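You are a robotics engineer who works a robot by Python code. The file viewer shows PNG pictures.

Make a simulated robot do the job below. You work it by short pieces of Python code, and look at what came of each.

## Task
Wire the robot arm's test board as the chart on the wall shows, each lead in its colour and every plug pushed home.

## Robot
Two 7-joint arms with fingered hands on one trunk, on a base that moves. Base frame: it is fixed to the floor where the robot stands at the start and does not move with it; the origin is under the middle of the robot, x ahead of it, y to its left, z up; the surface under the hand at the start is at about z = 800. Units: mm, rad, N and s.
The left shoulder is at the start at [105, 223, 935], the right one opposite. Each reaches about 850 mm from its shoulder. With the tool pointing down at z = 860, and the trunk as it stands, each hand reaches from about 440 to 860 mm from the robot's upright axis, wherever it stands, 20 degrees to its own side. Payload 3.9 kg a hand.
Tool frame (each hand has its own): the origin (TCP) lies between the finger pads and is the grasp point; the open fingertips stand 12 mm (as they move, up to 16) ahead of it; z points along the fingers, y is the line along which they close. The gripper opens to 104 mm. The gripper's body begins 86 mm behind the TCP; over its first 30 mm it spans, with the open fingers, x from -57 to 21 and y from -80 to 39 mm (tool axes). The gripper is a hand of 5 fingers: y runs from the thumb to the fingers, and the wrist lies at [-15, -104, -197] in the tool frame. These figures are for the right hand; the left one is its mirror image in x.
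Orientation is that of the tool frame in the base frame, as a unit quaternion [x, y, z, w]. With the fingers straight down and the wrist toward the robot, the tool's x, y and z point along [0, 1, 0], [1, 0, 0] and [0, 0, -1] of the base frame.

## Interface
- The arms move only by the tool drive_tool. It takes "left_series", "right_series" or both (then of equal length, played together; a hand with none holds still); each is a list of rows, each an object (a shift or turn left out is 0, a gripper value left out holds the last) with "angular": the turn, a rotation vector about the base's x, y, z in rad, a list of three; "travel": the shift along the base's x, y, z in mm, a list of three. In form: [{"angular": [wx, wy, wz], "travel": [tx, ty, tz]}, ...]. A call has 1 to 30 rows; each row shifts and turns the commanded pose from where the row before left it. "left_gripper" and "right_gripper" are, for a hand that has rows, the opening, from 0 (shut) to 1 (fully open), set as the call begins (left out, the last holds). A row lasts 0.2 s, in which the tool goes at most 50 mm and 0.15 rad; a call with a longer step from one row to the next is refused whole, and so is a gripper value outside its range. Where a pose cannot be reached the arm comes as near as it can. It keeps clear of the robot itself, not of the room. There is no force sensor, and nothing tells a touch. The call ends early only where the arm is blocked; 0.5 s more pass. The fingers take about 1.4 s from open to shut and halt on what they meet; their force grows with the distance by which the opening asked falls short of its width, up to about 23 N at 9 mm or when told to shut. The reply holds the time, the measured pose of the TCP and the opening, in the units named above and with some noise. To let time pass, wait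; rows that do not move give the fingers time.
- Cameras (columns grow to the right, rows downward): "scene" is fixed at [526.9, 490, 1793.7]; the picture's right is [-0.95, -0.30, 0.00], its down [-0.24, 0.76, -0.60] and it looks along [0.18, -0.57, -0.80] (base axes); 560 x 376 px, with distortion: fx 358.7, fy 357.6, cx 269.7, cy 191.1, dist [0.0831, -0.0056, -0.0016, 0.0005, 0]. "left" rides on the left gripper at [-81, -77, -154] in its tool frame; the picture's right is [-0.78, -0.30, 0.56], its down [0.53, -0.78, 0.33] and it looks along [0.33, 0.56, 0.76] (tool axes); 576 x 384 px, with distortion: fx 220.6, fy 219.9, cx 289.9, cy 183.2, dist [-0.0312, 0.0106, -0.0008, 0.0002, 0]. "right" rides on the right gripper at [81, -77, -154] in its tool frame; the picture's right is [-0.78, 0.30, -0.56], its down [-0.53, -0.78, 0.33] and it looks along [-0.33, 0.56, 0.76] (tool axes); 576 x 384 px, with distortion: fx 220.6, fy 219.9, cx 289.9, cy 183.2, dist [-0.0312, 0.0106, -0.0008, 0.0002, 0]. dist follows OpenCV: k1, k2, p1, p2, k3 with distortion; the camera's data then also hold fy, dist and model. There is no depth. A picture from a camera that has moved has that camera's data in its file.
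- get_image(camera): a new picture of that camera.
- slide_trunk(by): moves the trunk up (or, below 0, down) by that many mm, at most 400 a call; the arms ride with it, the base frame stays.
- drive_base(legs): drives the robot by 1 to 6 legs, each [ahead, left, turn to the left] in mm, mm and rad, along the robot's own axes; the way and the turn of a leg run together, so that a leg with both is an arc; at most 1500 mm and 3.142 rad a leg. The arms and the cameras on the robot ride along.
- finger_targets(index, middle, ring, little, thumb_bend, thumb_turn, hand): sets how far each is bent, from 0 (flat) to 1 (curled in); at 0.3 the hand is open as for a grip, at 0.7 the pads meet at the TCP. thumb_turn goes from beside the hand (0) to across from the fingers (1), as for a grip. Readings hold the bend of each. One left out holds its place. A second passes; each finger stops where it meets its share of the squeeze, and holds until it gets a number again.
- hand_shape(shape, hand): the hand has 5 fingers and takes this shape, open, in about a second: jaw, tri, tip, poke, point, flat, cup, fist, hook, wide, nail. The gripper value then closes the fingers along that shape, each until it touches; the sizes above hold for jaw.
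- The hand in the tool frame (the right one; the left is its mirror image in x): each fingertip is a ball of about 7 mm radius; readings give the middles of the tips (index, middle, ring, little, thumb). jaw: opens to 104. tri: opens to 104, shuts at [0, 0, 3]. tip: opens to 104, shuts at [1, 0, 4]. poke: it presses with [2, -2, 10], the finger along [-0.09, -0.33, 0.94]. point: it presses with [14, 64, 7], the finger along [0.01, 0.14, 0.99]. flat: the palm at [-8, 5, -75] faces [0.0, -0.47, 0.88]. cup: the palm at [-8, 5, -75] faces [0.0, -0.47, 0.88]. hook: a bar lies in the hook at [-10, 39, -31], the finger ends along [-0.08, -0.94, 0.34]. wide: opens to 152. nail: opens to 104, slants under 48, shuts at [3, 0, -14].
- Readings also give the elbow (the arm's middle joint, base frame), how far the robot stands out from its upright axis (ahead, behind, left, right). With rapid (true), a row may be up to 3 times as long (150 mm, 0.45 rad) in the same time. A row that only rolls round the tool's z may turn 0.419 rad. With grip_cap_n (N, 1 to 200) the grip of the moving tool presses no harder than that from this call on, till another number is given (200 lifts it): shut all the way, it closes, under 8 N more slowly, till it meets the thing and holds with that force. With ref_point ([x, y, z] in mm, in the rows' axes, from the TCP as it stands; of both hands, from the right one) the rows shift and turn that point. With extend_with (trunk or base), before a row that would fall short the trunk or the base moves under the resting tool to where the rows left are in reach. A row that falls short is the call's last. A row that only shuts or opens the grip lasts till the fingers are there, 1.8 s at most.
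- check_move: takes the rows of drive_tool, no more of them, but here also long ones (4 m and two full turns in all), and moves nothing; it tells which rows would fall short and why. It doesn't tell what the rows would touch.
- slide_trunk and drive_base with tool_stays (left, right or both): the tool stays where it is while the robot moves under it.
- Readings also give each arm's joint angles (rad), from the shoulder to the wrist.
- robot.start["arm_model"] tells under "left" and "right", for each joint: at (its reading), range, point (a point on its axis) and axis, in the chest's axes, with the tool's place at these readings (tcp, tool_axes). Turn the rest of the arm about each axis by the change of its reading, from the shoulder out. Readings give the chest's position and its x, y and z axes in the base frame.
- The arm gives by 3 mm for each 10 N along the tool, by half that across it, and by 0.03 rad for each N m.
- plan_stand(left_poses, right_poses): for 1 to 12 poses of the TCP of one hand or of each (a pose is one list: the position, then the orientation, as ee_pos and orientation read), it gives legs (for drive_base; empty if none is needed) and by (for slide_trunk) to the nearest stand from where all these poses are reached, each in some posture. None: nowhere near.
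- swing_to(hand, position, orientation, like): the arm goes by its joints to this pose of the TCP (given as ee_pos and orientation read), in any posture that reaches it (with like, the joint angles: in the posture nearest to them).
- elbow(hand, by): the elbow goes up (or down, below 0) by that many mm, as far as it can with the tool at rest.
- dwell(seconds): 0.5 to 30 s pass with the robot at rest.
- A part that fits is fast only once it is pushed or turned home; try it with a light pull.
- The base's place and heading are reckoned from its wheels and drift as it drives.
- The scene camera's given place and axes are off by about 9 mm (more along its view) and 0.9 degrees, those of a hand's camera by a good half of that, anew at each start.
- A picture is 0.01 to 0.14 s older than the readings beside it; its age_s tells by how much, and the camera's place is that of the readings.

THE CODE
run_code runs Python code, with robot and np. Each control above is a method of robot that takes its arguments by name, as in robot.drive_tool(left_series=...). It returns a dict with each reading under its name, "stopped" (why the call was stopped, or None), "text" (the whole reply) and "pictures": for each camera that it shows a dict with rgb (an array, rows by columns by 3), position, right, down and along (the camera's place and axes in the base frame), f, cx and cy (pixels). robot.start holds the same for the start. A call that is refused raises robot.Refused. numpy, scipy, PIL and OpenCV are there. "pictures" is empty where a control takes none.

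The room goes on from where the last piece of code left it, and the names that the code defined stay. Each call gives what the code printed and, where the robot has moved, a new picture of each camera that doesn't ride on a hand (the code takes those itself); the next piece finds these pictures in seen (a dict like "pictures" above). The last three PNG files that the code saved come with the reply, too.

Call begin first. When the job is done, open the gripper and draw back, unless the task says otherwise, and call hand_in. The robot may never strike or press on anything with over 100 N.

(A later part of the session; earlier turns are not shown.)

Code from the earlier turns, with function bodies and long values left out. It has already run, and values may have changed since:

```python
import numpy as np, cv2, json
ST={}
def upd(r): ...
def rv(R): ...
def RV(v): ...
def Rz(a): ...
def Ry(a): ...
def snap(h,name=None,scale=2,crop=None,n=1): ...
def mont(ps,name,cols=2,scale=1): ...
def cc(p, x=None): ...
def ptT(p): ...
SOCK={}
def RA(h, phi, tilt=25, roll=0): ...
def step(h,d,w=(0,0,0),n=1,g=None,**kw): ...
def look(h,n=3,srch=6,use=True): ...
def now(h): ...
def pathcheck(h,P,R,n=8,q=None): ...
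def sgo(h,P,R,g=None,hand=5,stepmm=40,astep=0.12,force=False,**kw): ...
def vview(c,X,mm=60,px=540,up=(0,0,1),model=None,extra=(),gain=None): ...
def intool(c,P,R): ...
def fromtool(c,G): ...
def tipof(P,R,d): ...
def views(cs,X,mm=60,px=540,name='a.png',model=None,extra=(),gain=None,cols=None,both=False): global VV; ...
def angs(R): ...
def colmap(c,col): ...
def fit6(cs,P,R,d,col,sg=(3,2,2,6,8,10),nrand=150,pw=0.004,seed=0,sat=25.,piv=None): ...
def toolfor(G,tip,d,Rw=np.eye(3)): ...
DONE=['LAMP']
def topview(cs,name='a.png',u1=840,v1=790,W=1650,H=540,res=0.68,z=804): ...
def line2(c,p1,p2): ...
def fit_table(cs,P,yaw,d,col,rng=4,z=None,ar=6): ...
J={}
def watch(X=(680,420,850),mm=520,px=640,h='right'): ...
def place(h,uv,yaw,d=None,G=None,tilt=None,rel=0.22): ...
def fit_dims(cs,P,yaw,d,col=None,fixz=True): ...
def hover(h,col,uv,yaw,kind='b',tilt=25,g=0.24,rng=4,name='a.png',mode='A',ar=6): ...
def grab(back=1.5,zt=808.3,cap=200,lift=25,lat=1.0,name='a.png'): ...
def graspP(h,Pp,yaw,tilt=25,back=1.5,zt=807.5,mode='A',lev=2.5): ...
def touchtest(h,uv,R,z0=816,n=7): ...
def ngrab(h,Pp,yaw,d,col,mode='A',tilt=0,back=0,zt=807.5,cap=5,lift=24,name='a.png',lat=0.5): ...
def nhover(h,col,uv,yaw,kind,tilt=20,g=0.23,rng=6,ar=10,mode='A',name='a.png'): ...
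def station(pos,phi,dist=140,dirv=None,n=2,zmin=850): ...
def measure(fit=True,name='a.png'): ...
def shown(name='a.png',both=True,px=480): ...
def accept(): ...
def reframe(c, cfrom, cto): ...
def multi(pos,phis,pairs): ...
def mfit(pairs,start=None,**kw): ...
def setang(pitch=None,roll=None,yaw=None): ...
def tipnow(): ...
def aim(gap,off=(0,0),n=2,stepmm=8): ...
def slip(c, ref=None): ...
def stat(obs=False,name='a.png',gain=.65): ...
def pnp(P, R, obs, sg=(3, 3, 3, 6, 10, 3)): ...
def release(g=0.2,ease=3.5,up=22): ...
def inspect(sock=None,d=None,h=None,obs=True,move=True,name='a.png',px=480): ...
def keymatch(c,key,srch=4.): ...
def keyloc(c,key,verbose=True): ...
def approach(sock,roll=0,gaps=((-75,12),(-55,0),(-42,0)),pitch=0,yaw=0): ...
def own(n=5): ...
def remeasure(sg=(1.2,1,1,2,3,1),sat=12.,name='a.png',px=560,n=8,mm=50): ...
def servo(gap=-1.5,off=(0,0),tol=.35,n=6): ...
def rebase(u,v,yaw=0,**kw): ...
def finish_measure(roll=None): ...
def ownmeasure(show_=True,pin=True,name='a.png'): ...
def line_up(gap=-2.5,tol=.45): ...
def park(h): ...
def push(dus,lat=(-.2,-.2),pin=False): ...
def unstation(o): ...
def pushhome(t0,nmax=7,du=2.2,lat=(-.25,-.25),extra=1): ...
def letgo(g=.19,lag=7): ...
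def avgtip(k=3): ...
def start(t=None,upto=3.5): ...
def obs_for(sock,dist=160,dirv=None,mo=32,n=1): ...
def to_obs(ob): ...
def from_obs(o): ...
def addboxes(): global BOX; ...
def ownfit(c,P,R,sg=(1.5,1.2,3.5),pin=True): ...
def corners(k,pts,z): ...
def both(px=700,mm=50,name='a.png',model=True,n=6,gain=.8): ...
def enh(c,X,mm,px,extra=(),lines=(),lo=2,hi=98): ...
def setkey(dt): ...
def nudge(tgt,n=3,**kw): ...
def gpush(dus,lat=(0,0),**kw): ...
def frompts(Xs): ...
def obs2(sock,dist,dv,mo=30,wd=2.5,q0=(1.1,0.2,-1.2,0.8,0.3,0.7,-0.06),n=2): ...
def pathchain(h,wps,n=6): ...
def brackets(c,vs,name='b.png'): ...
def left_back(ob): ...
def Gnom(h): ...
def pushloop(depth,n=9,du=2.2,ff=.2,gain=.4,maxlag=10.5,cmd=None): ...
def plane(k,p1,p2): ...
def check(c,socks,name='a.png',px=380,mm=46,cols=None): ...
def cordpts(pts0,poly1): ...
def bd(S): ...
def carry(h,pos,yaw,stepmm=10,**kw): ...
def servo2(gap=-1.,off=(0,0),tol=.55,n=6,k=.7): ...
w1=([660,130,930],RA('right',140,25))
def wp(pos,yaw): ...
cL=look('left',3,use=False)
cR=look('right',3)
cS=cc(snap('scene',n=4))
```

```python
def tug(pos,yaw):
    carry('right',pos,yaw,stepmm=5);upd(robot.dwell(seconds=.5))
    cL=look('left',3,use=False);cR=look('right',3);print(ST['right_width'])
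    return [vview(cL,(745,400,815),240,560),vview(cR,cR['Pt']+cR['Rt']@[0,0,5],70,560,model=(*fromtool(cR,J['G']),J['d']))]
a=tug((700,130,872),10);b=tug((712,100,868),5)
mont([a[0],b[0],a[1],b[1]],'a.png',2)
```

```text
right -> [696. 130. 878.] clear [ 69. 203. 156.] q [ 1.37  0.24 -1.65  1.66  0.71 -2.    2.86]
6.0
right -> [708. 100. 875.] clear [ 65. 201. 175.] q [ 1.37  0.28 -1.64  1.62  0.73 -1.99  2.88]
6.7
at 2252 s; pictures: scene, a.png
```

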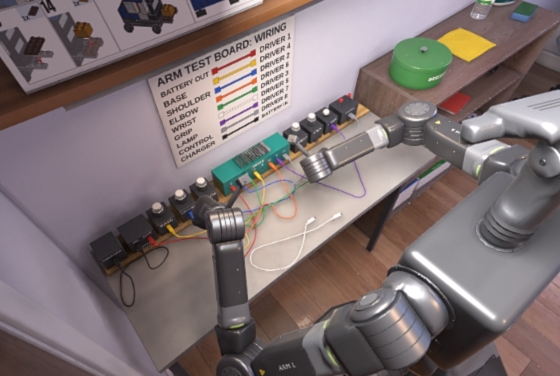

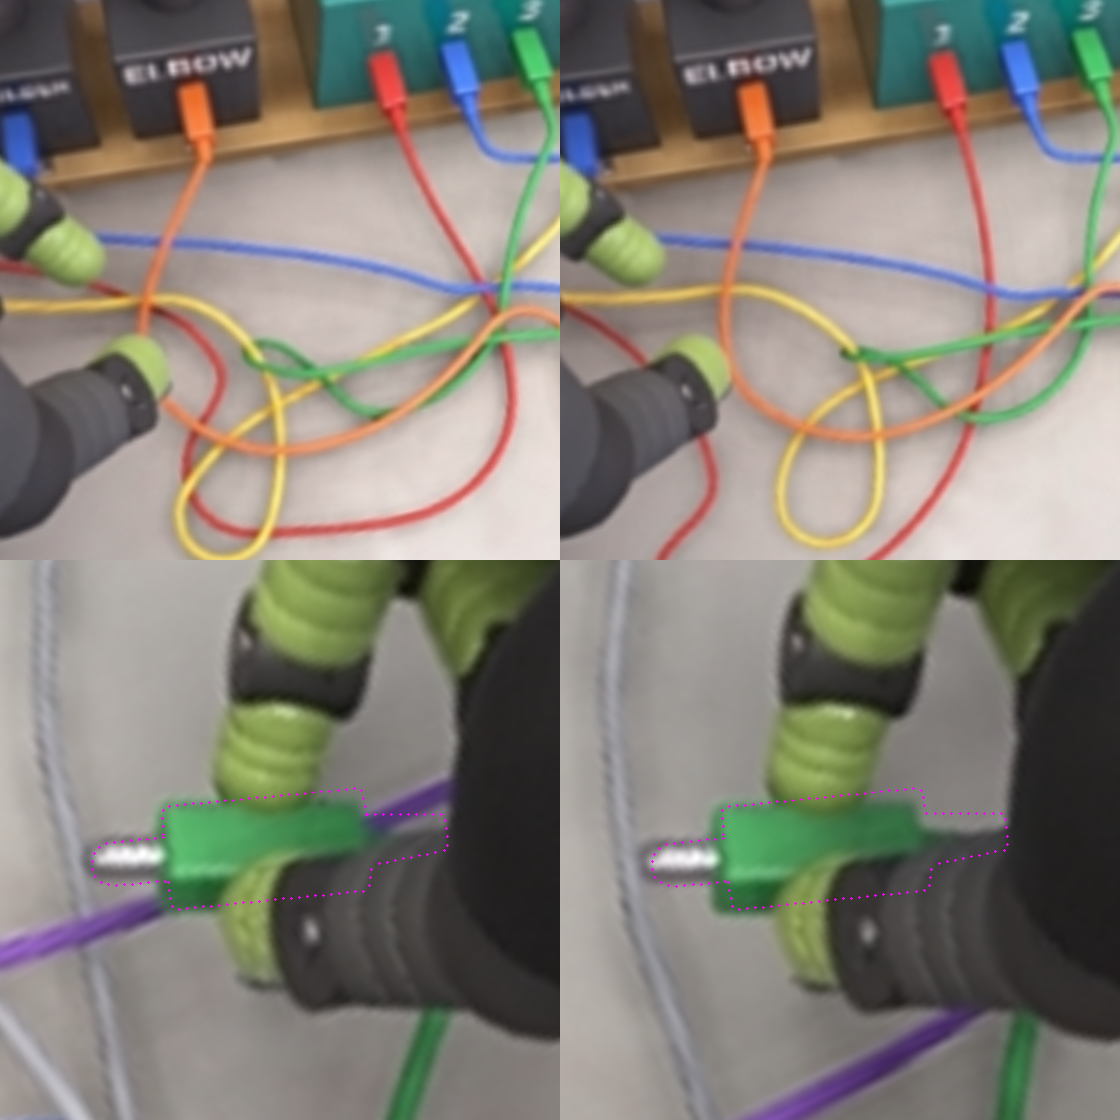

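```python
a=tug((725,66,868),2);b=tug((738,33,868),0)
mont([a[0],b[0],a[1],b[1]],'a.png',2)
```

```text
right -> [721.  65. 874.] clear [ 61. 202. 200.] q [ 1.37  0.35 -1.63  1.6   0.72 -1.97  2.85]
6.8
right -> [733.  34. 875.] clear [ 66. 203. 228.] q [ 1.38  0.41 -1.63  1.58  0.73 -1.92  2.83]
6.7
at 2261 s; pictures: scene, a.png
```

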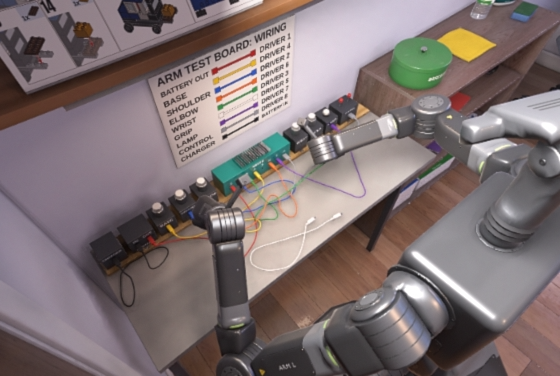

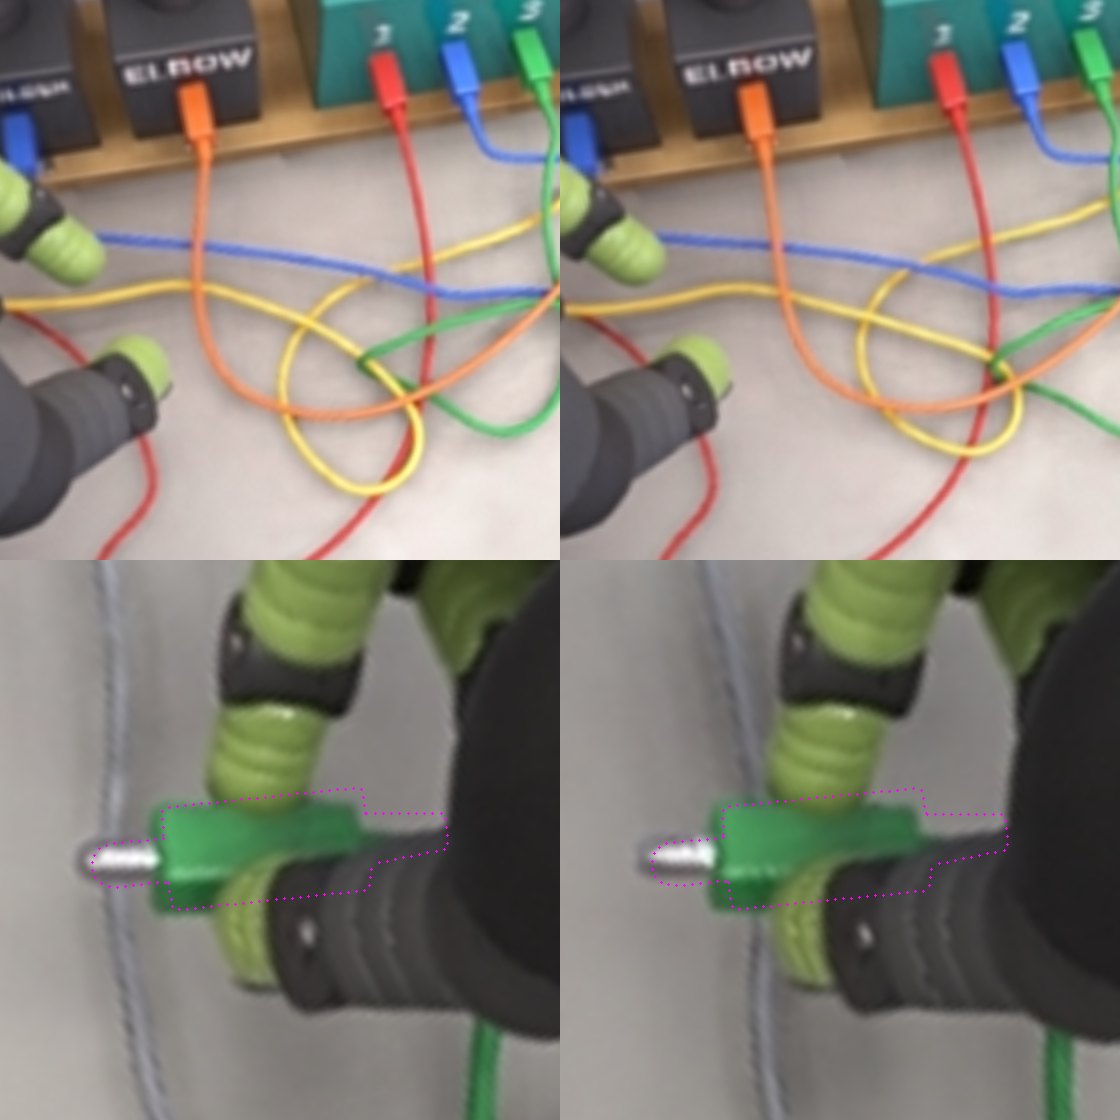

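```python
ob=obs2('WRIST',185,[-.40,.86,.3],wd=1.3,q0=[0.85,0.05,-0.8,0.92,0.03,0.31,-0.09])
def left_wps(ob):
    R=RA('left',-80,28);Rm=RV(rv(ob['R']@R.T)/2)@R;Rq=RV(rv(ob['R']@R.T)*.75)@R;dv=np.array([0,ob['P'][1]-279,0])
    return [(ob['P'],ob['R']),(ob['P']+[0,12,12],ob['R']),([872,310,1020]+dv,Rq),([850,340,1020]+dv,Rm),([800,380,1020]+dv,R),([690,400,980]+dv,R)][::-1]
wps=left_wps(ob)
for k in range(1,len(wps)+1):
    o,q=pathchain('left',wps[:k],n=4);print(np.round(wps[k-1][0]),o[-1],q)
```

```text
holder {'ik': np.float64(0.03), 'hand': np.float64(5.13), 'arm': np.float64(158.33), 'oth': np.float64(230.26), 'q': array([ 1.41,  0.25, -1.72,  1.15,  0.75, -1.68,  2.68])}
cost 2.7 D 221 env 28 oth 29 q [ 0.87  0.16 -0.81  0.99 -0.08  0.35  0.03] P [890. 175. 958.] cam [722. 228. 885.] uv [518.  57.]
cost 3.0 D 241 env 29 oth 29 q [ 0.91  0.25 -0.9   1.19  0.82 -0.03 -0.68] P [888. 193. 954.] cam [704. 230. 921.] uv [515.  60.]
[690. 296. 980.] [  0. 139.  85.  97.] [ 0.73  0.38 -0.47  2.04  0.53 -1.64  1.07]
[ 800.  276. 1020.] [ 0. 94. 97. 97.] [ 1.01  0.23 -0.5   1.57  0.54 -1.52  0.94]
[ 850.  236. 1020.] [  0.  62. 112.   6.] [ 0.92  0.32 -0.74  1.59  0.22 -0.77  0.56]
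[ 872.  206. 1020.] [  0.  44. 109.  -6.] [ 0.91  0.3  -0.83  1.44  0.02 -0.31  0.41]
[890. 187. 970.] [ 0. 28. 94. 28.] [ 0.86  0.19 -0.78  1.04 -0.2   0.33  0.14]
[890. 175. 958.] [ 0. 28. 88. 70.] [ 0.85  0.14 -0.76  0.99 -0.2   0.35  0.11]
at 2261 s; pictures: none, as the robot has not moved
```

```python
wl=[(np.array(P_)+[0,100,0],R_) for P_,R_ in wps[:4]]+[(ob['P']+[-8,100,22],ob['R']),(ob['P'],ob['R'])]
for k in range(1,len(wl)+1):
    o,q=pathchain('left',wl[:k],n=4);print(np.round(wl[k-1][0]),o[-1],q)
assert o[:,1].min()>15 and o[:,2].min()>20 and o[:,3].min()>25
for P_,R_ in wl: sgo('left',P_,R_,astep=.09)
print(ptT(ST['left_elbow']).round())
```

```text
[690. 396. 980.] [  0. 140.  71. 185.] [ 0.63  0.58 -0.25  2.04  0.74 -1.57  0.91]
[ 800.  376. 1020.] [  0.  94.  98. 184.] [ 0.96  0.42 -0.37  1.59  0.7  -1.51  0.79]
[ 850.  336. 1020.] [  0.  62. 114.  99.] [ 0.82  0.48 -0.55  1.65  0.49 -0.71  0.3 ]
[ 872.  306. 1020.] [  0.  44. 106.  92.] [ 0.87  0.52 -0.77  1.5   0.48 -0.2   0.05]
[882. 275. 980.] [  0.  36. 105. 109.] [ 0.94  0.48 -1.01  1.17  0.31  0.38 -0.07]
[890. 175. 958.] [ 0. 28. 89. 70.] [ 0.93  0.21 -0.97  0.99  0.28  0.36 -0.2 ]
left -> [690. 396. 980.] clear [143.  90. 185.] q [ 0.63  0.58 -0.26  2.05  0.74 -1.58  0.93]
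left -> [ 800.  375. 1020.] clear [ 96. 131. 198.] q [ 0.96  0.42 -0.37  1.6   0.7  -1.51  0.79]
left -> [ 851.  337. 1020.] clear [ 63. 111.  99.] q [ 0.81  0.47 -0.54  1.66  0.49 -0.73  0.28]
left -> [ 871.  305. 1019.] clear [ 45. 110.  97.] q [ 0.85  0.51 -0.74  1.51  0.5  -0.22  0.01]
left -> [883. 276. 981.] clear [ 37. 113. 132.] q [ 0.96  0.49 -1.05  1.18  0.37  0.39 -0.11]
left -> [891. 175. 957.] clear [28. 89. 69.] q [ 0.94  0.22 -1.    1.    0.33  0.36 -0.23]
[470. 483. 972.]
at 2278 s; pictures: scene
```

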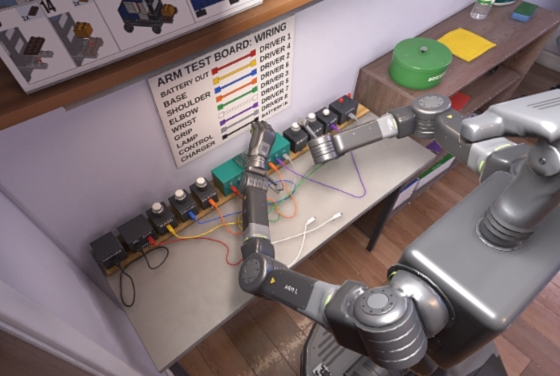

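```python
approach('WRIST',gaps=((-65,22),(-55,20),(-42,16)))
aim(-14,off=(0,8),n=1); aim(-11,off=(0,1),n=1)
remeasure(sg=(2,2,1.5,6,6,3),mm=60)
brackets(J['cH'],[33.4])
```

```text
right -> [736.  34. 875.] clear [ 67. 203.  65.] q [ 1.38  0.39 -1.64  1.57  0.73 -1.94  2.83]
gap -65 matches 8 bias None
gap -55 matches 7 bias None
gap -42 matches 6 bias None
tip [-13.7   0.7   8. ]
tip [-11.8   0.8   0.9]
keyloc 6 shift [ 0.   -0.63  0.51] res [0.03 0.1 ]
fit6 d [ 1.7  1.5 -0.3 -3.7 -2.2 -0.6] scores [0.371 0.371 0.371]
matches 45 0 tip-sock [-10.31   0.17   2.22] [-3.5 -2.2 -0.5] w 6.4
at 2285 s; pictures: scene, a.png, b.png
```

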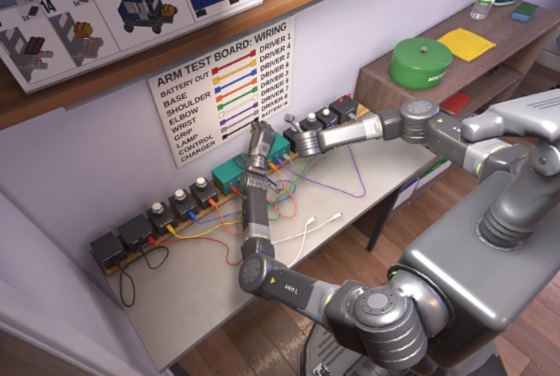

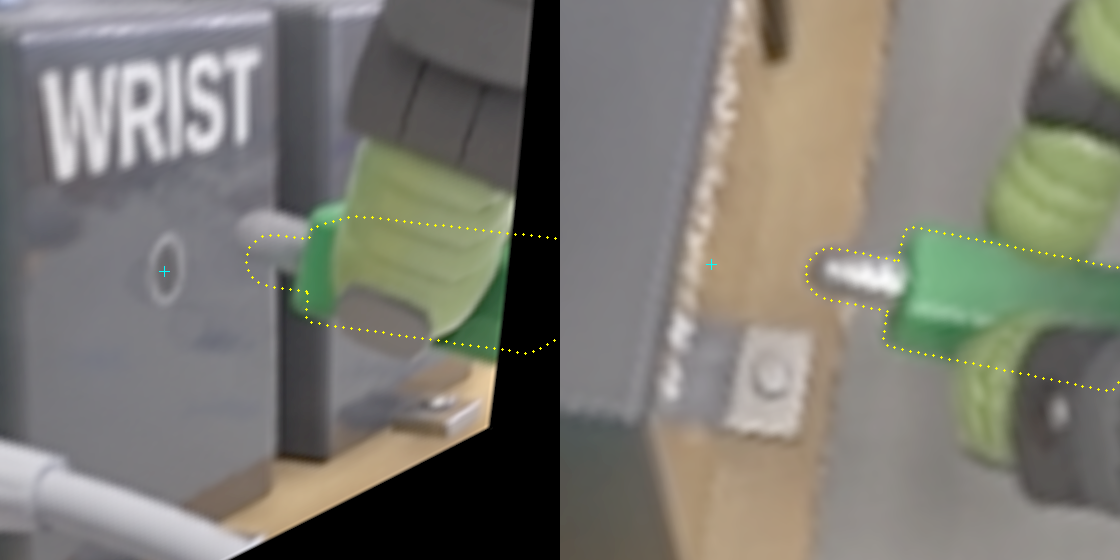

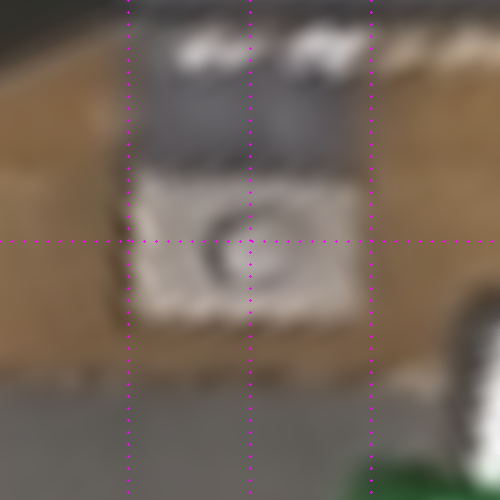

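```python
p,R=now('left');sgo('left',p+[-26,2,0],R,stepmm=10);upd(robot.dwell(seconds=.5))
both(px=800,mm=64,model=True)
```

```text
left -> [864. 176. 957.] clear [31. 91. 31.] q [ 0.86  0.26 -0.94  1.16  0.32  0.28 -0.28]
keyloc 6 shift [ 0.   -0.46  0.31] res [0.03 0.08]
matches 45 0 tip-sock [-11.22   0.06   1.93] [ 0.2 -0.   0.1] w 6.4 tips u [-34.2 -34.6]
at 2287 s; pictures: scene, a.png
```

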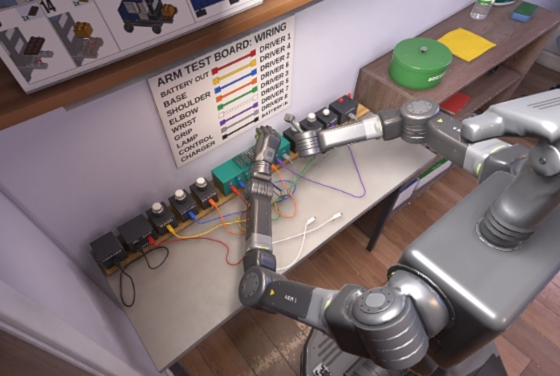

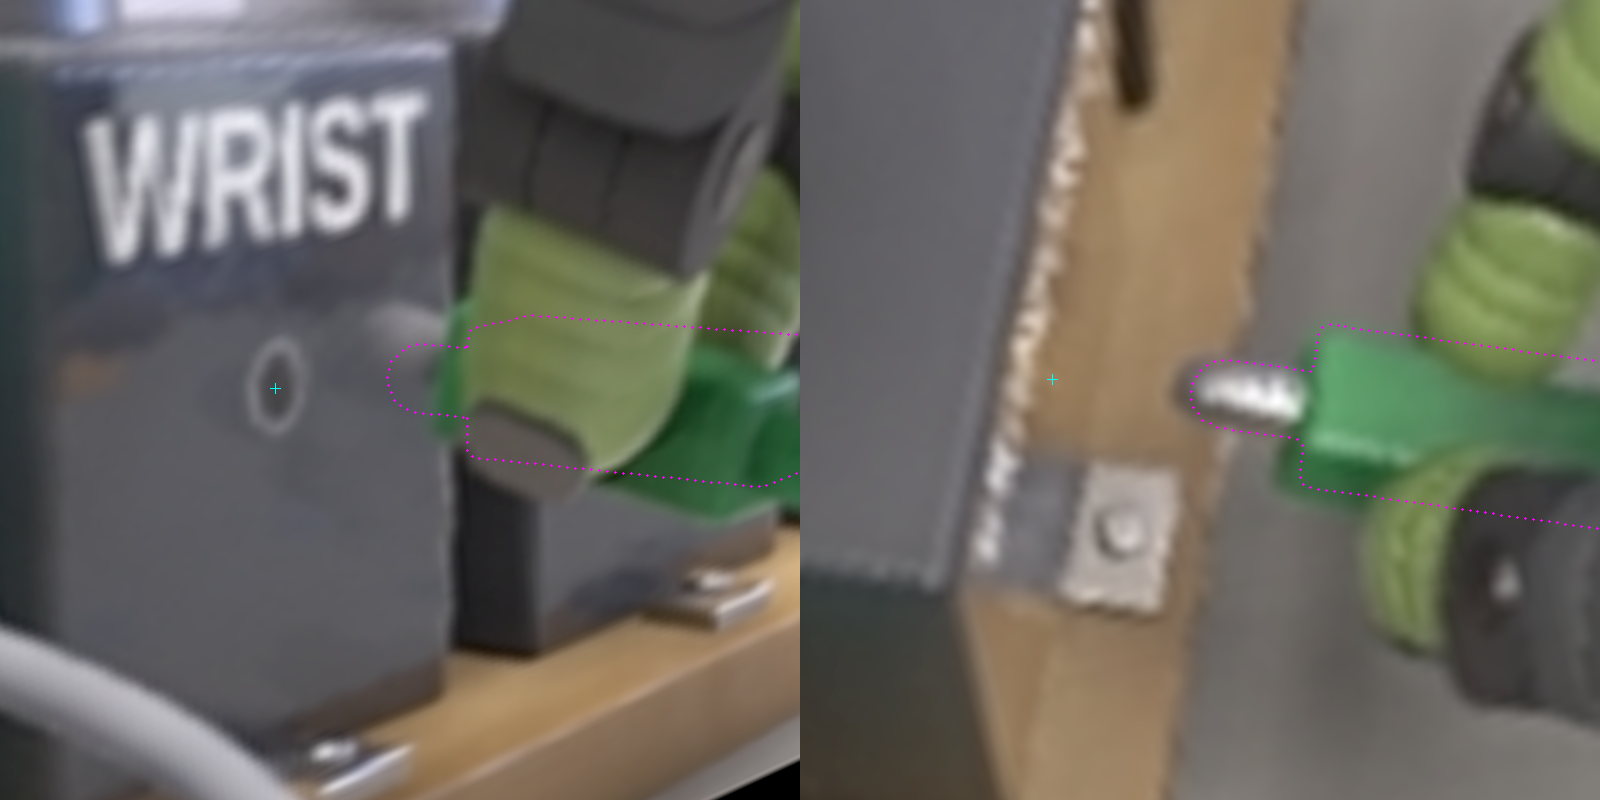

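```python
P,R=J['Pf'],J['Rf']
P0=P+[1.5,1.2,-.6];R0=R@Rz(-4)@Ry(-11)
Pf,Rf=fit6([J['cO'],J['cH']],P0,R0,J['d'],'green',sg=(1.5,1.5,1.2,3,3,3),sat=12.,nrand=80)
s=SOCK['WRIST'];print((tipof(Pf,Rf,J['d'])-s).round(2),angs(Rf))
views([J['cO'],J['cH']],s+[-20,0,0],mm=60,px=800,model=(Pf,Rf,J['d'],(255,255,0)),extra=[s],gain=.8)
Gt=intool(J['cH'],Pf,Rf);print(Gt[0].round(1),J['G'][0].round(1))
for gp in(-10,9.5,13):
    for pit in (0,-3):
        P_,R_=toolfor(Gt,s+[gp,0,0],J['d'],Ry(pit));print(gp,pit,{k:np.round(v,1) for k,v in pathcheck('right',P_,R_).items()})
```

```text
fit6 d [-0.1  0.6  0.4  3.5  0.  -0.2] scores [0.471 0.471 0.47 ]
[-10.23   1.66   5.93] [ -0.3 -11.   -0.8]
[ 1.9 -1.9  8.3] [ 0.7 -0.2  7.6]
-10 0 {'ik': np.float64(0.0), 'hand': np.float64(27.5), 'arm': np.float64(162.4), 'oth': np.float64(10.7), 'q': array([ 1.5,  0.2, -1.8,  1.1,  1. , -1.7,  2.6])}
-10 -3 {'ik': np.float64(0.0), 'hand': np.float64(27.7), 'arm': np.float64(165.2), 'oth': np.float64(15.5), 'q': array([ 1.5,  0.3, -1.8,  1.2,  0.9, -1.7,  2.6])}
9.5 0 {'ik': np.float64(0.0), 'hand': np.float64(8.0), 'arm': np.float64(150.6), 'oth': np.float64(-1.2), 'q': array([ 1.5,  0.2, -1.7,  1. ,  0.9, -1.7,  2.5])}
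9.5 -3 {'ik': np.float64(0.0), 'hand': np.float64(8.2), 'arm': np.float64(153.1), 'oth': np.float64(1.9), 'q': array([ 1.4,  0.2, -1.7,  1.1,  0.9, -1.7,  2.5])}
13 0 {'ik': np.float64(0.0), 'hand': np.float64(4.5), 'arm': np.float64(148.6), 'oth': np.float64(-3.0), 'q': array([ 1.5,  0.2, -1.7,  1. ,  0.9, -1.7,  2.5])}
13 -3 {'ik': np.float64(0.0), 'hand': np.float64(4.7), 'arm': np.float64(151.0), 'oth': np.float64(-0.3), 'q': array([ 1.4,  0.2, -1.7,  1. ,  0.9, -1.7,  2.5])}
at 2287 s; pictures: a.png
```

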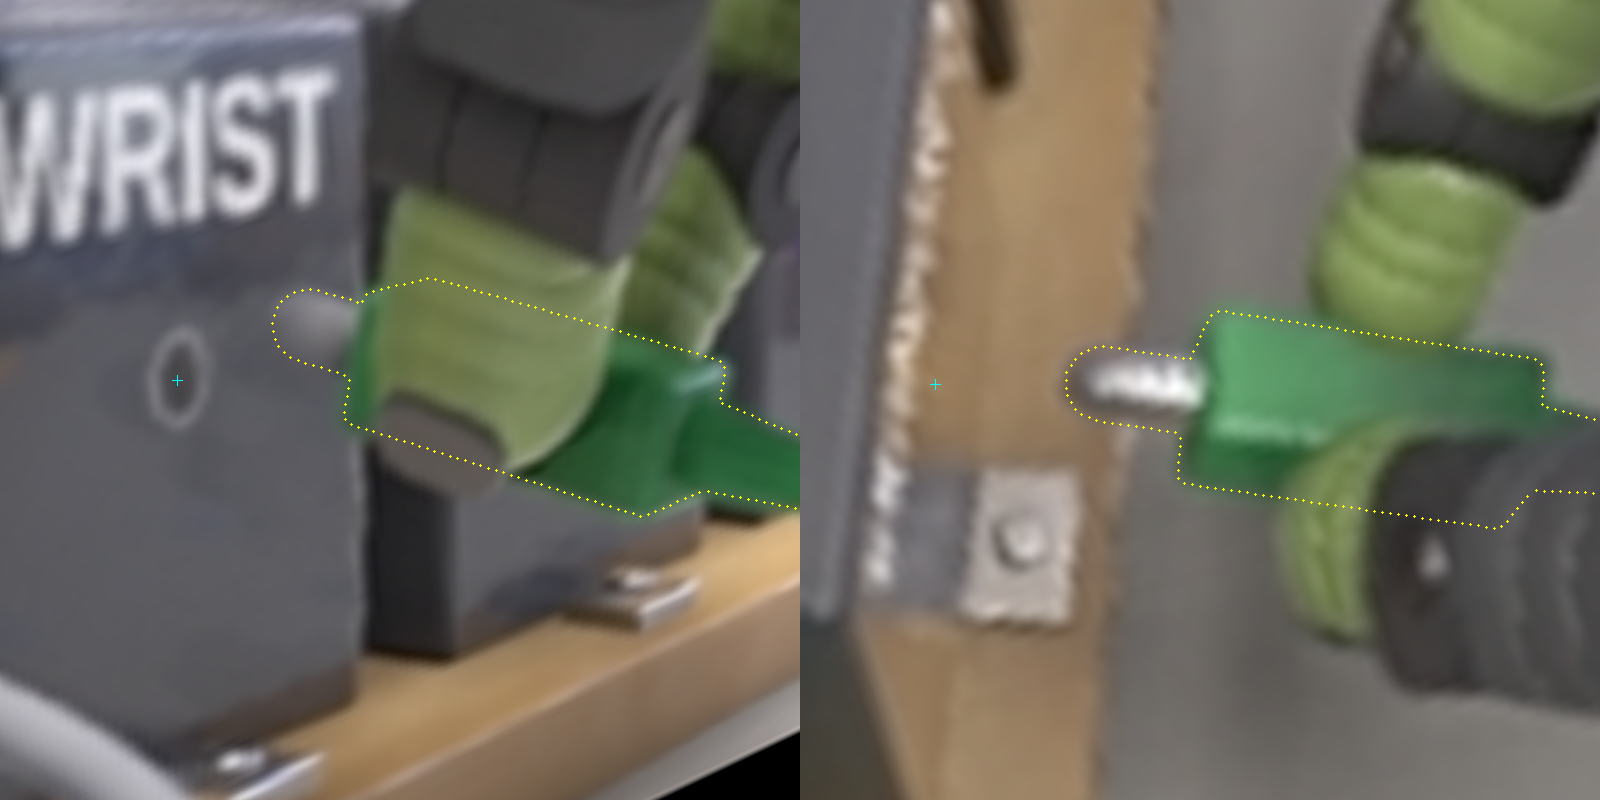

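```python
J.update(Pf=Pf,Rf=Rf);accept()
p,R=now('left');sgo('left',p+[6,42,0],R,stepmm=12)
for gp in(-10,13):
    P_,R_=toolfor(J['G'],s+[gp,0,0],J['d']);print(gp,{k:np.round(v,1) for k,v in pathcheck('right',P_,R_).items()})
assert pathcheck('right',P_,R_)['oth']>18
aim(-16,off=(0,5),n=1);aim(-11,off=(0,.5),n=1);upd(robot.dwell(seconds=.5))
remeasure(sg=(1.5,1.5,1.5,3,4,2),mm=60,px=700)
brackets(J['cH'],[33.4])
```

```text
left -> [869. 219. 957.] clear [31. 93. 57.] q [ 0.88  0.36 -0.98  1.17  0.33  0.33 -0.21]
-10 {'ik': np.float64(0.0), 'hand': np.float64(27.5), 'arm': np.float64(162.4), 'oth': np.float64(41.7), 'q': array([ 1.5,  0.2, -1.8,  1.1,  1. , -1.7,  2.6])}
13 {'ik': np.float64(0.0), 'hand': np.float64(4.5), 'arm': np.float64(148.6), 'oth': np.float64(30.8), 'q': array([ 1.5,  0.2, -1.7,  1. ,  0.9, -1.7,  2.5])}
tip [-17.2  -0.3   4.8]
tip [-10.2  -1.3   0.8]
keyloc 7 shift [ 0.    1.06 -0.07] res [0.09 0.24]
fit6 d [ 0.4 -0.1  0.  -1.7  0.2 -0.3] scores [0.419 0.419 0.419]
matches 54 0 tip-sock [-10.07  -1.03   0.64] [-1.6  0.3 -0.4] w 6.4
at 2291 s; pictures: scene, a.png, b.png
```

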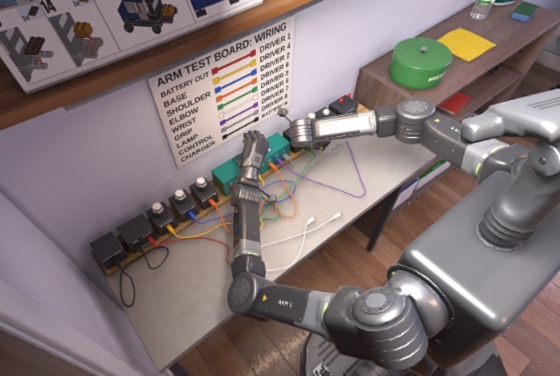

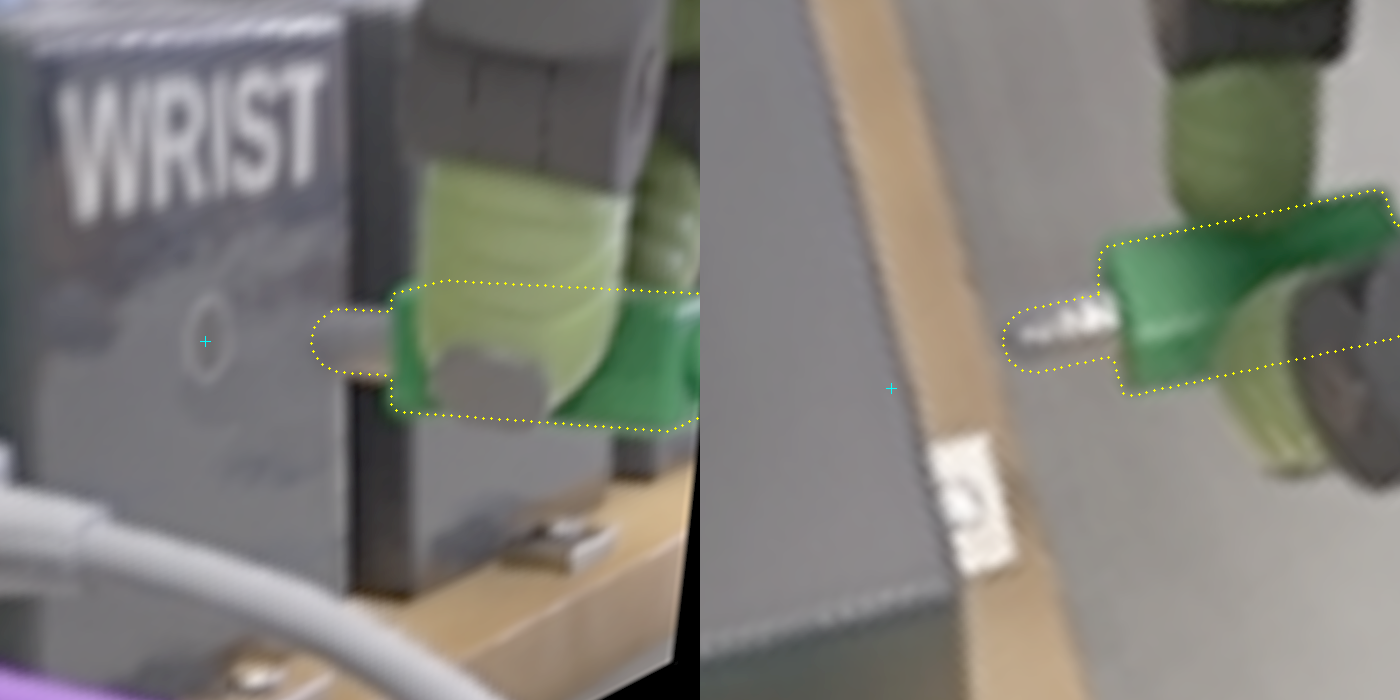

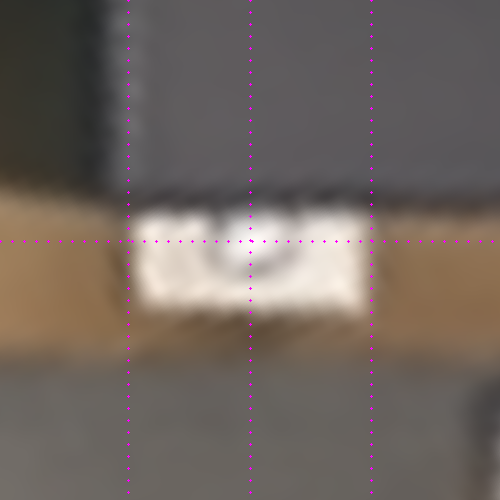

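```python
accept();setkey([0,0,0])
ok=servo2(gap=-1.5,off=(0,.3));print(ok)
views([J['cO'],J['cH']],s+[-14,0,0],mm=50,px=700,model=(J['Pf'],J['Rf'],J['d'],(255,255,0)),extra=[s],gain=.8)
brackets(J['cH'],[33.4])
```

```text
err [ 8.57  1.03 -0.34] [-1.6  0.3 -0.4] [ 0.   1.1 -0.1]
err [ 0.97  0.81 -0.12] [-1.8  0.8 -0.4] [ 0.  -0.4  0.1]
err [ 0.64 -0.08  0.39] [-1.7  1.1 -0.4] [-0.  0. -0.]
True
at 2294 s; pictures: scene, a.png, b.png
```

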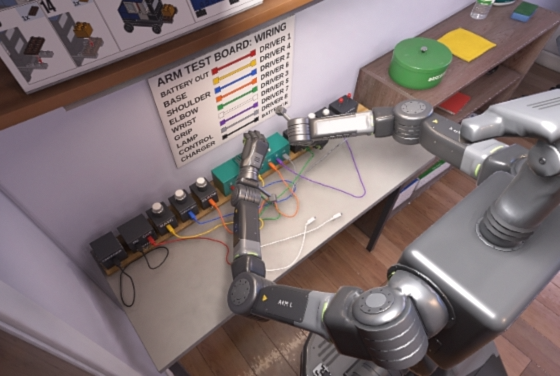

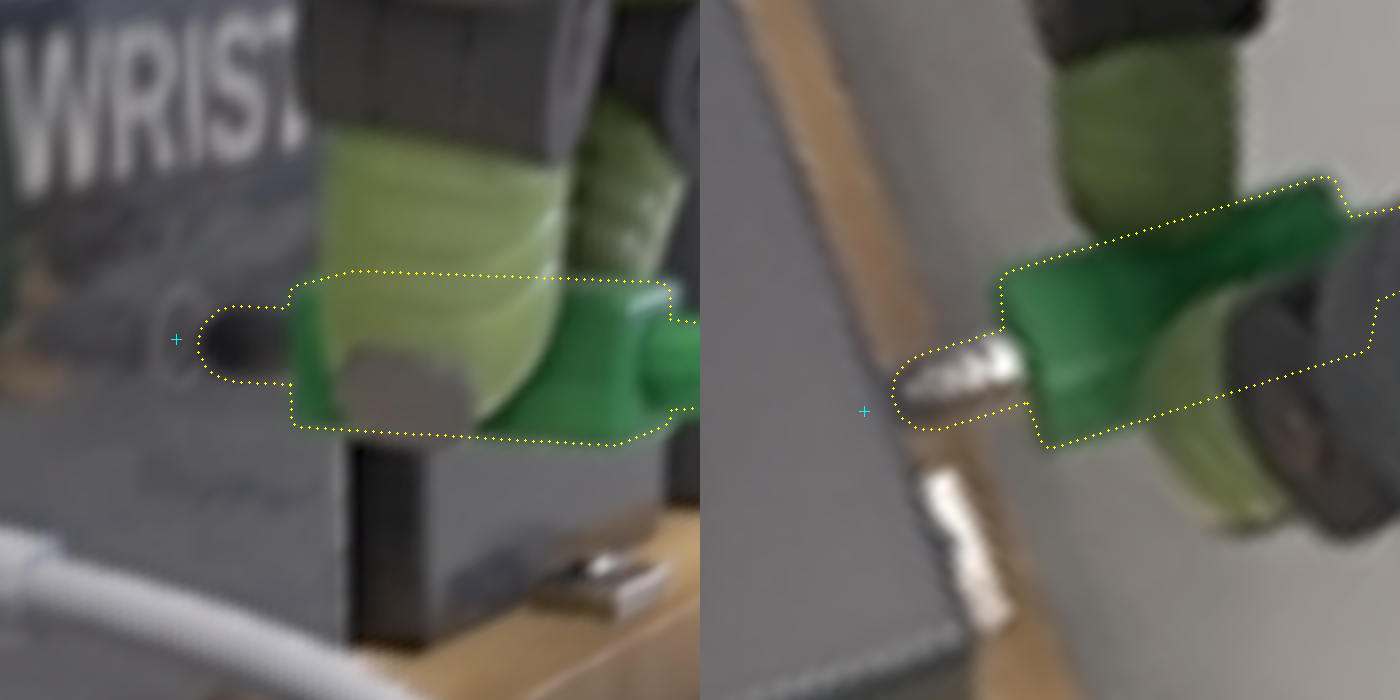

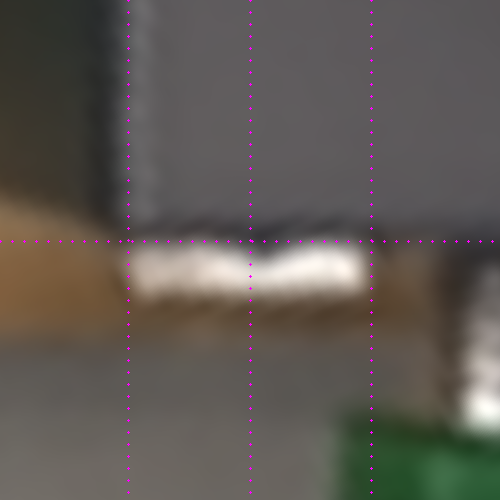

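```python
step('right',[0,0,.3],n=1)
t=pushloop(9.5,n=10,gain=.25)
```

```text
depth [-0.53  0.28  0.25] [-1.7 -0.4 -0.5] tips u [-24.2 -24.5] w 6.4 lag 0.6
depth [1.96 0.3  0.17] [-1.4  0.1 -0.3] tips u [-20.9 -20.2] w 6.4 lag 0.3
depth [ 1.68 -0.25  0.14] [-1.2  1.1 -0.4] tips u [-21.2 -22.5] w 6.5 lag 2.8
depth [ 3.26 -0.49  0.14] [-1.1  1.4 -0.3] tips u [-19.3 -20.7] w 6.1 lag 3.4
depth [ 4.12 -0.38  0.18] [-0.4  1.9 -0.4] tips u [-18.5 -19.2] w 5.6 lag 4.7
depth [ 4.86 -0.02  0.17] [-0.4  1.5 -0.5] tips u [-17.3 -18. ] w 5.6 lag 6.2
depth [ 9.15  0.4  -0.14] [-0.2  1.  -0.4] tips u [-13.5 -12.5] w 5.6 lag 4.1
depth [ 9.28  0.23 -0.39] [ 0.2  1.3 -0.3] tips u [-12.5 -13. ] w 5.6 lag 6.2
at 2305 s; pictures: scene, a.png
```

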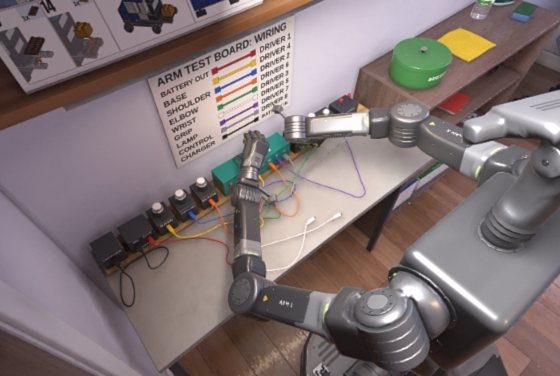

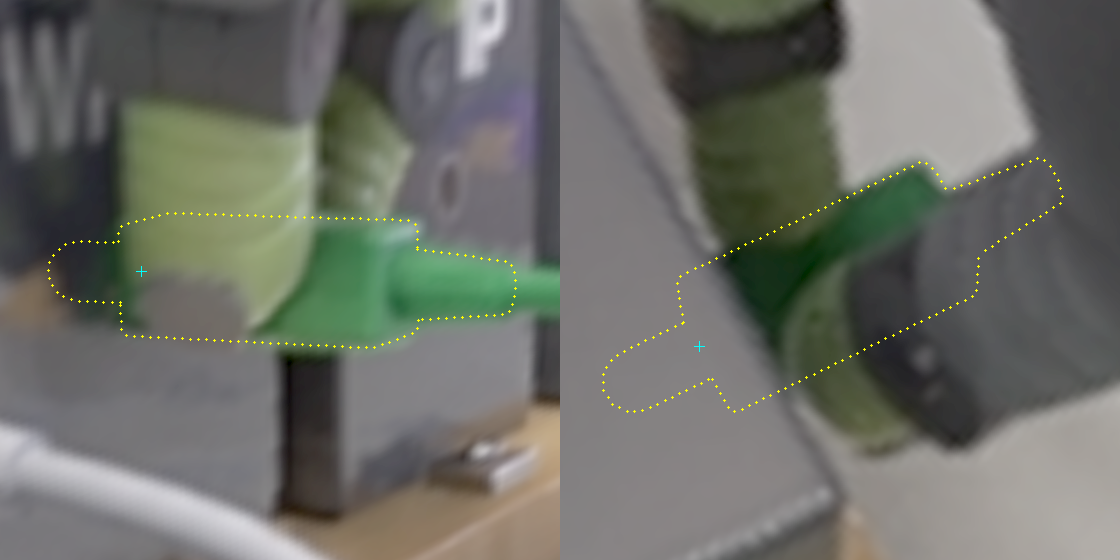

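```python
gpush([1.3],name='b.png',px=480)
letgo(g=.17,lag=7.3)
cs=inspect(obs=True)
```

```text
keyloc 9 shift [-0.02  0.37  0.21] res [0.07 0.41]
matches 47 0 tip-sock [ 9.85  0.24 -0.23] [-0.2  1.1 -0.4] w 5.6 tips u [-12.8 -13. ]
[60, 0]
at 2312 s; pictures: scene, b.png, a.png
```

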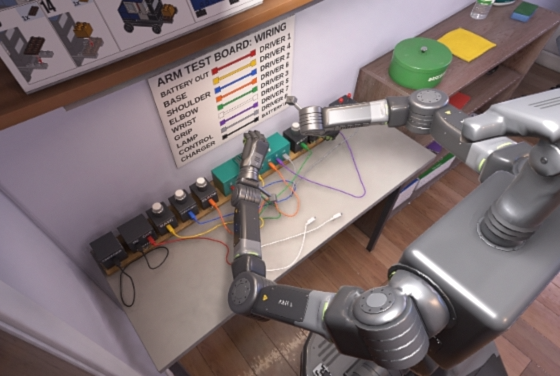

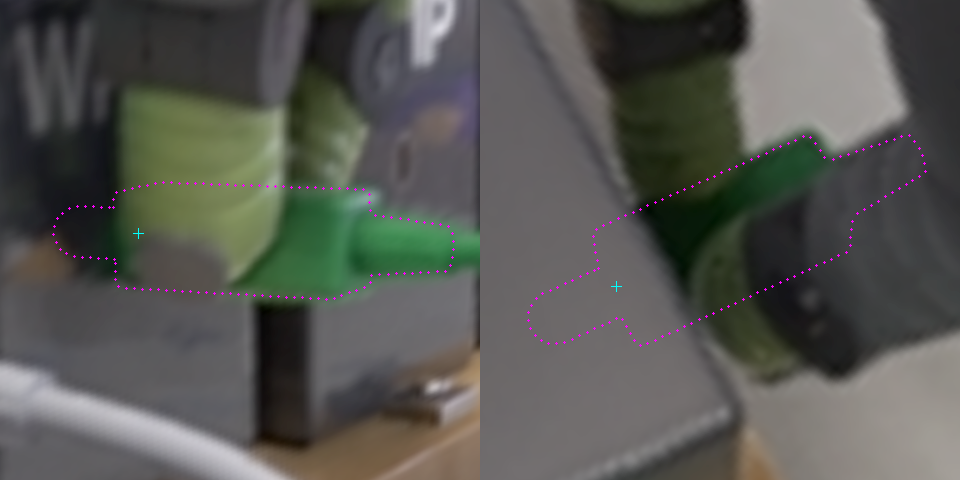

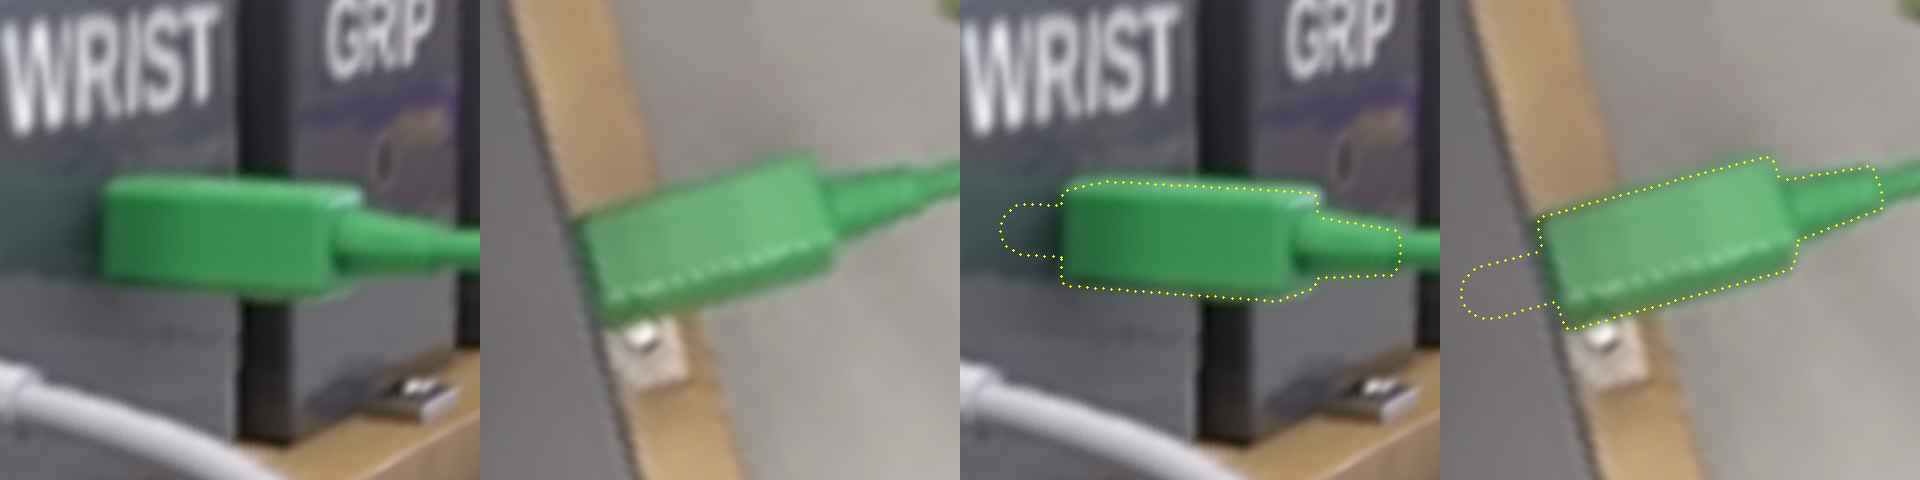

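```python
DONE.append('WRIST');addboxes()
sgo('right',[720,-20,950],RA('right',10,25))
for P_,R_ in wl[:5][::-1]: sgo('left',P_,R_,astep=.09)
sgo('right',[640,20,960],RA('right',90,20))
cL=look('left',4);cR=look('right',4);print(cL['nm'],cR['nm'])
topview([cL,cR,cc(snap('scene',n=3))])
topview([cR],name='b.png',u1=680,v1=320,W=1200,H=800,res=.22,z=805)
```

```text
right -> [720. -20. 950.] clear [110. 242. 187.] q [ 1.49  0.68 -1.56  1.86  0.77 -1.87  2.62]
left -> [882. 275. 979.] clear [ 36. 113. 223.] q [ 0.95  0.48 -1.02  1.18  0.34  0.38 -0.09]
left -> [ 872.  306. 1021.] clear [ 43. 108. 200.] q [ 0.86  0.52 -0.76  1.49  0.49 -0.2   0.04]
left -> [ 850.  336. 1020.] clear [ 63. 111. 178.] q [ 0.81  0.46 -0.52  1.65  0.5  -0.72  0.26]
left -> [ 800.  376. 1021.] clear [ 96. 132. 243.] q [ 0.96  0.4  -0.34  1.59  0.68 -1.52  0.77]
left -> [689. 396. 981.] clear [142.  99. 235.] q [ 0.62  0.55 -0.22  2.05  0.72 -1.59  0.89]
right -> [640.  20. 960.] clear [151. 263. 291.] q [ 1.62  1.14 -1.67  2.16  1.04 -0.92  1.31]
61 39
at 2326 s; pictures: scene, a.png, b.png
```

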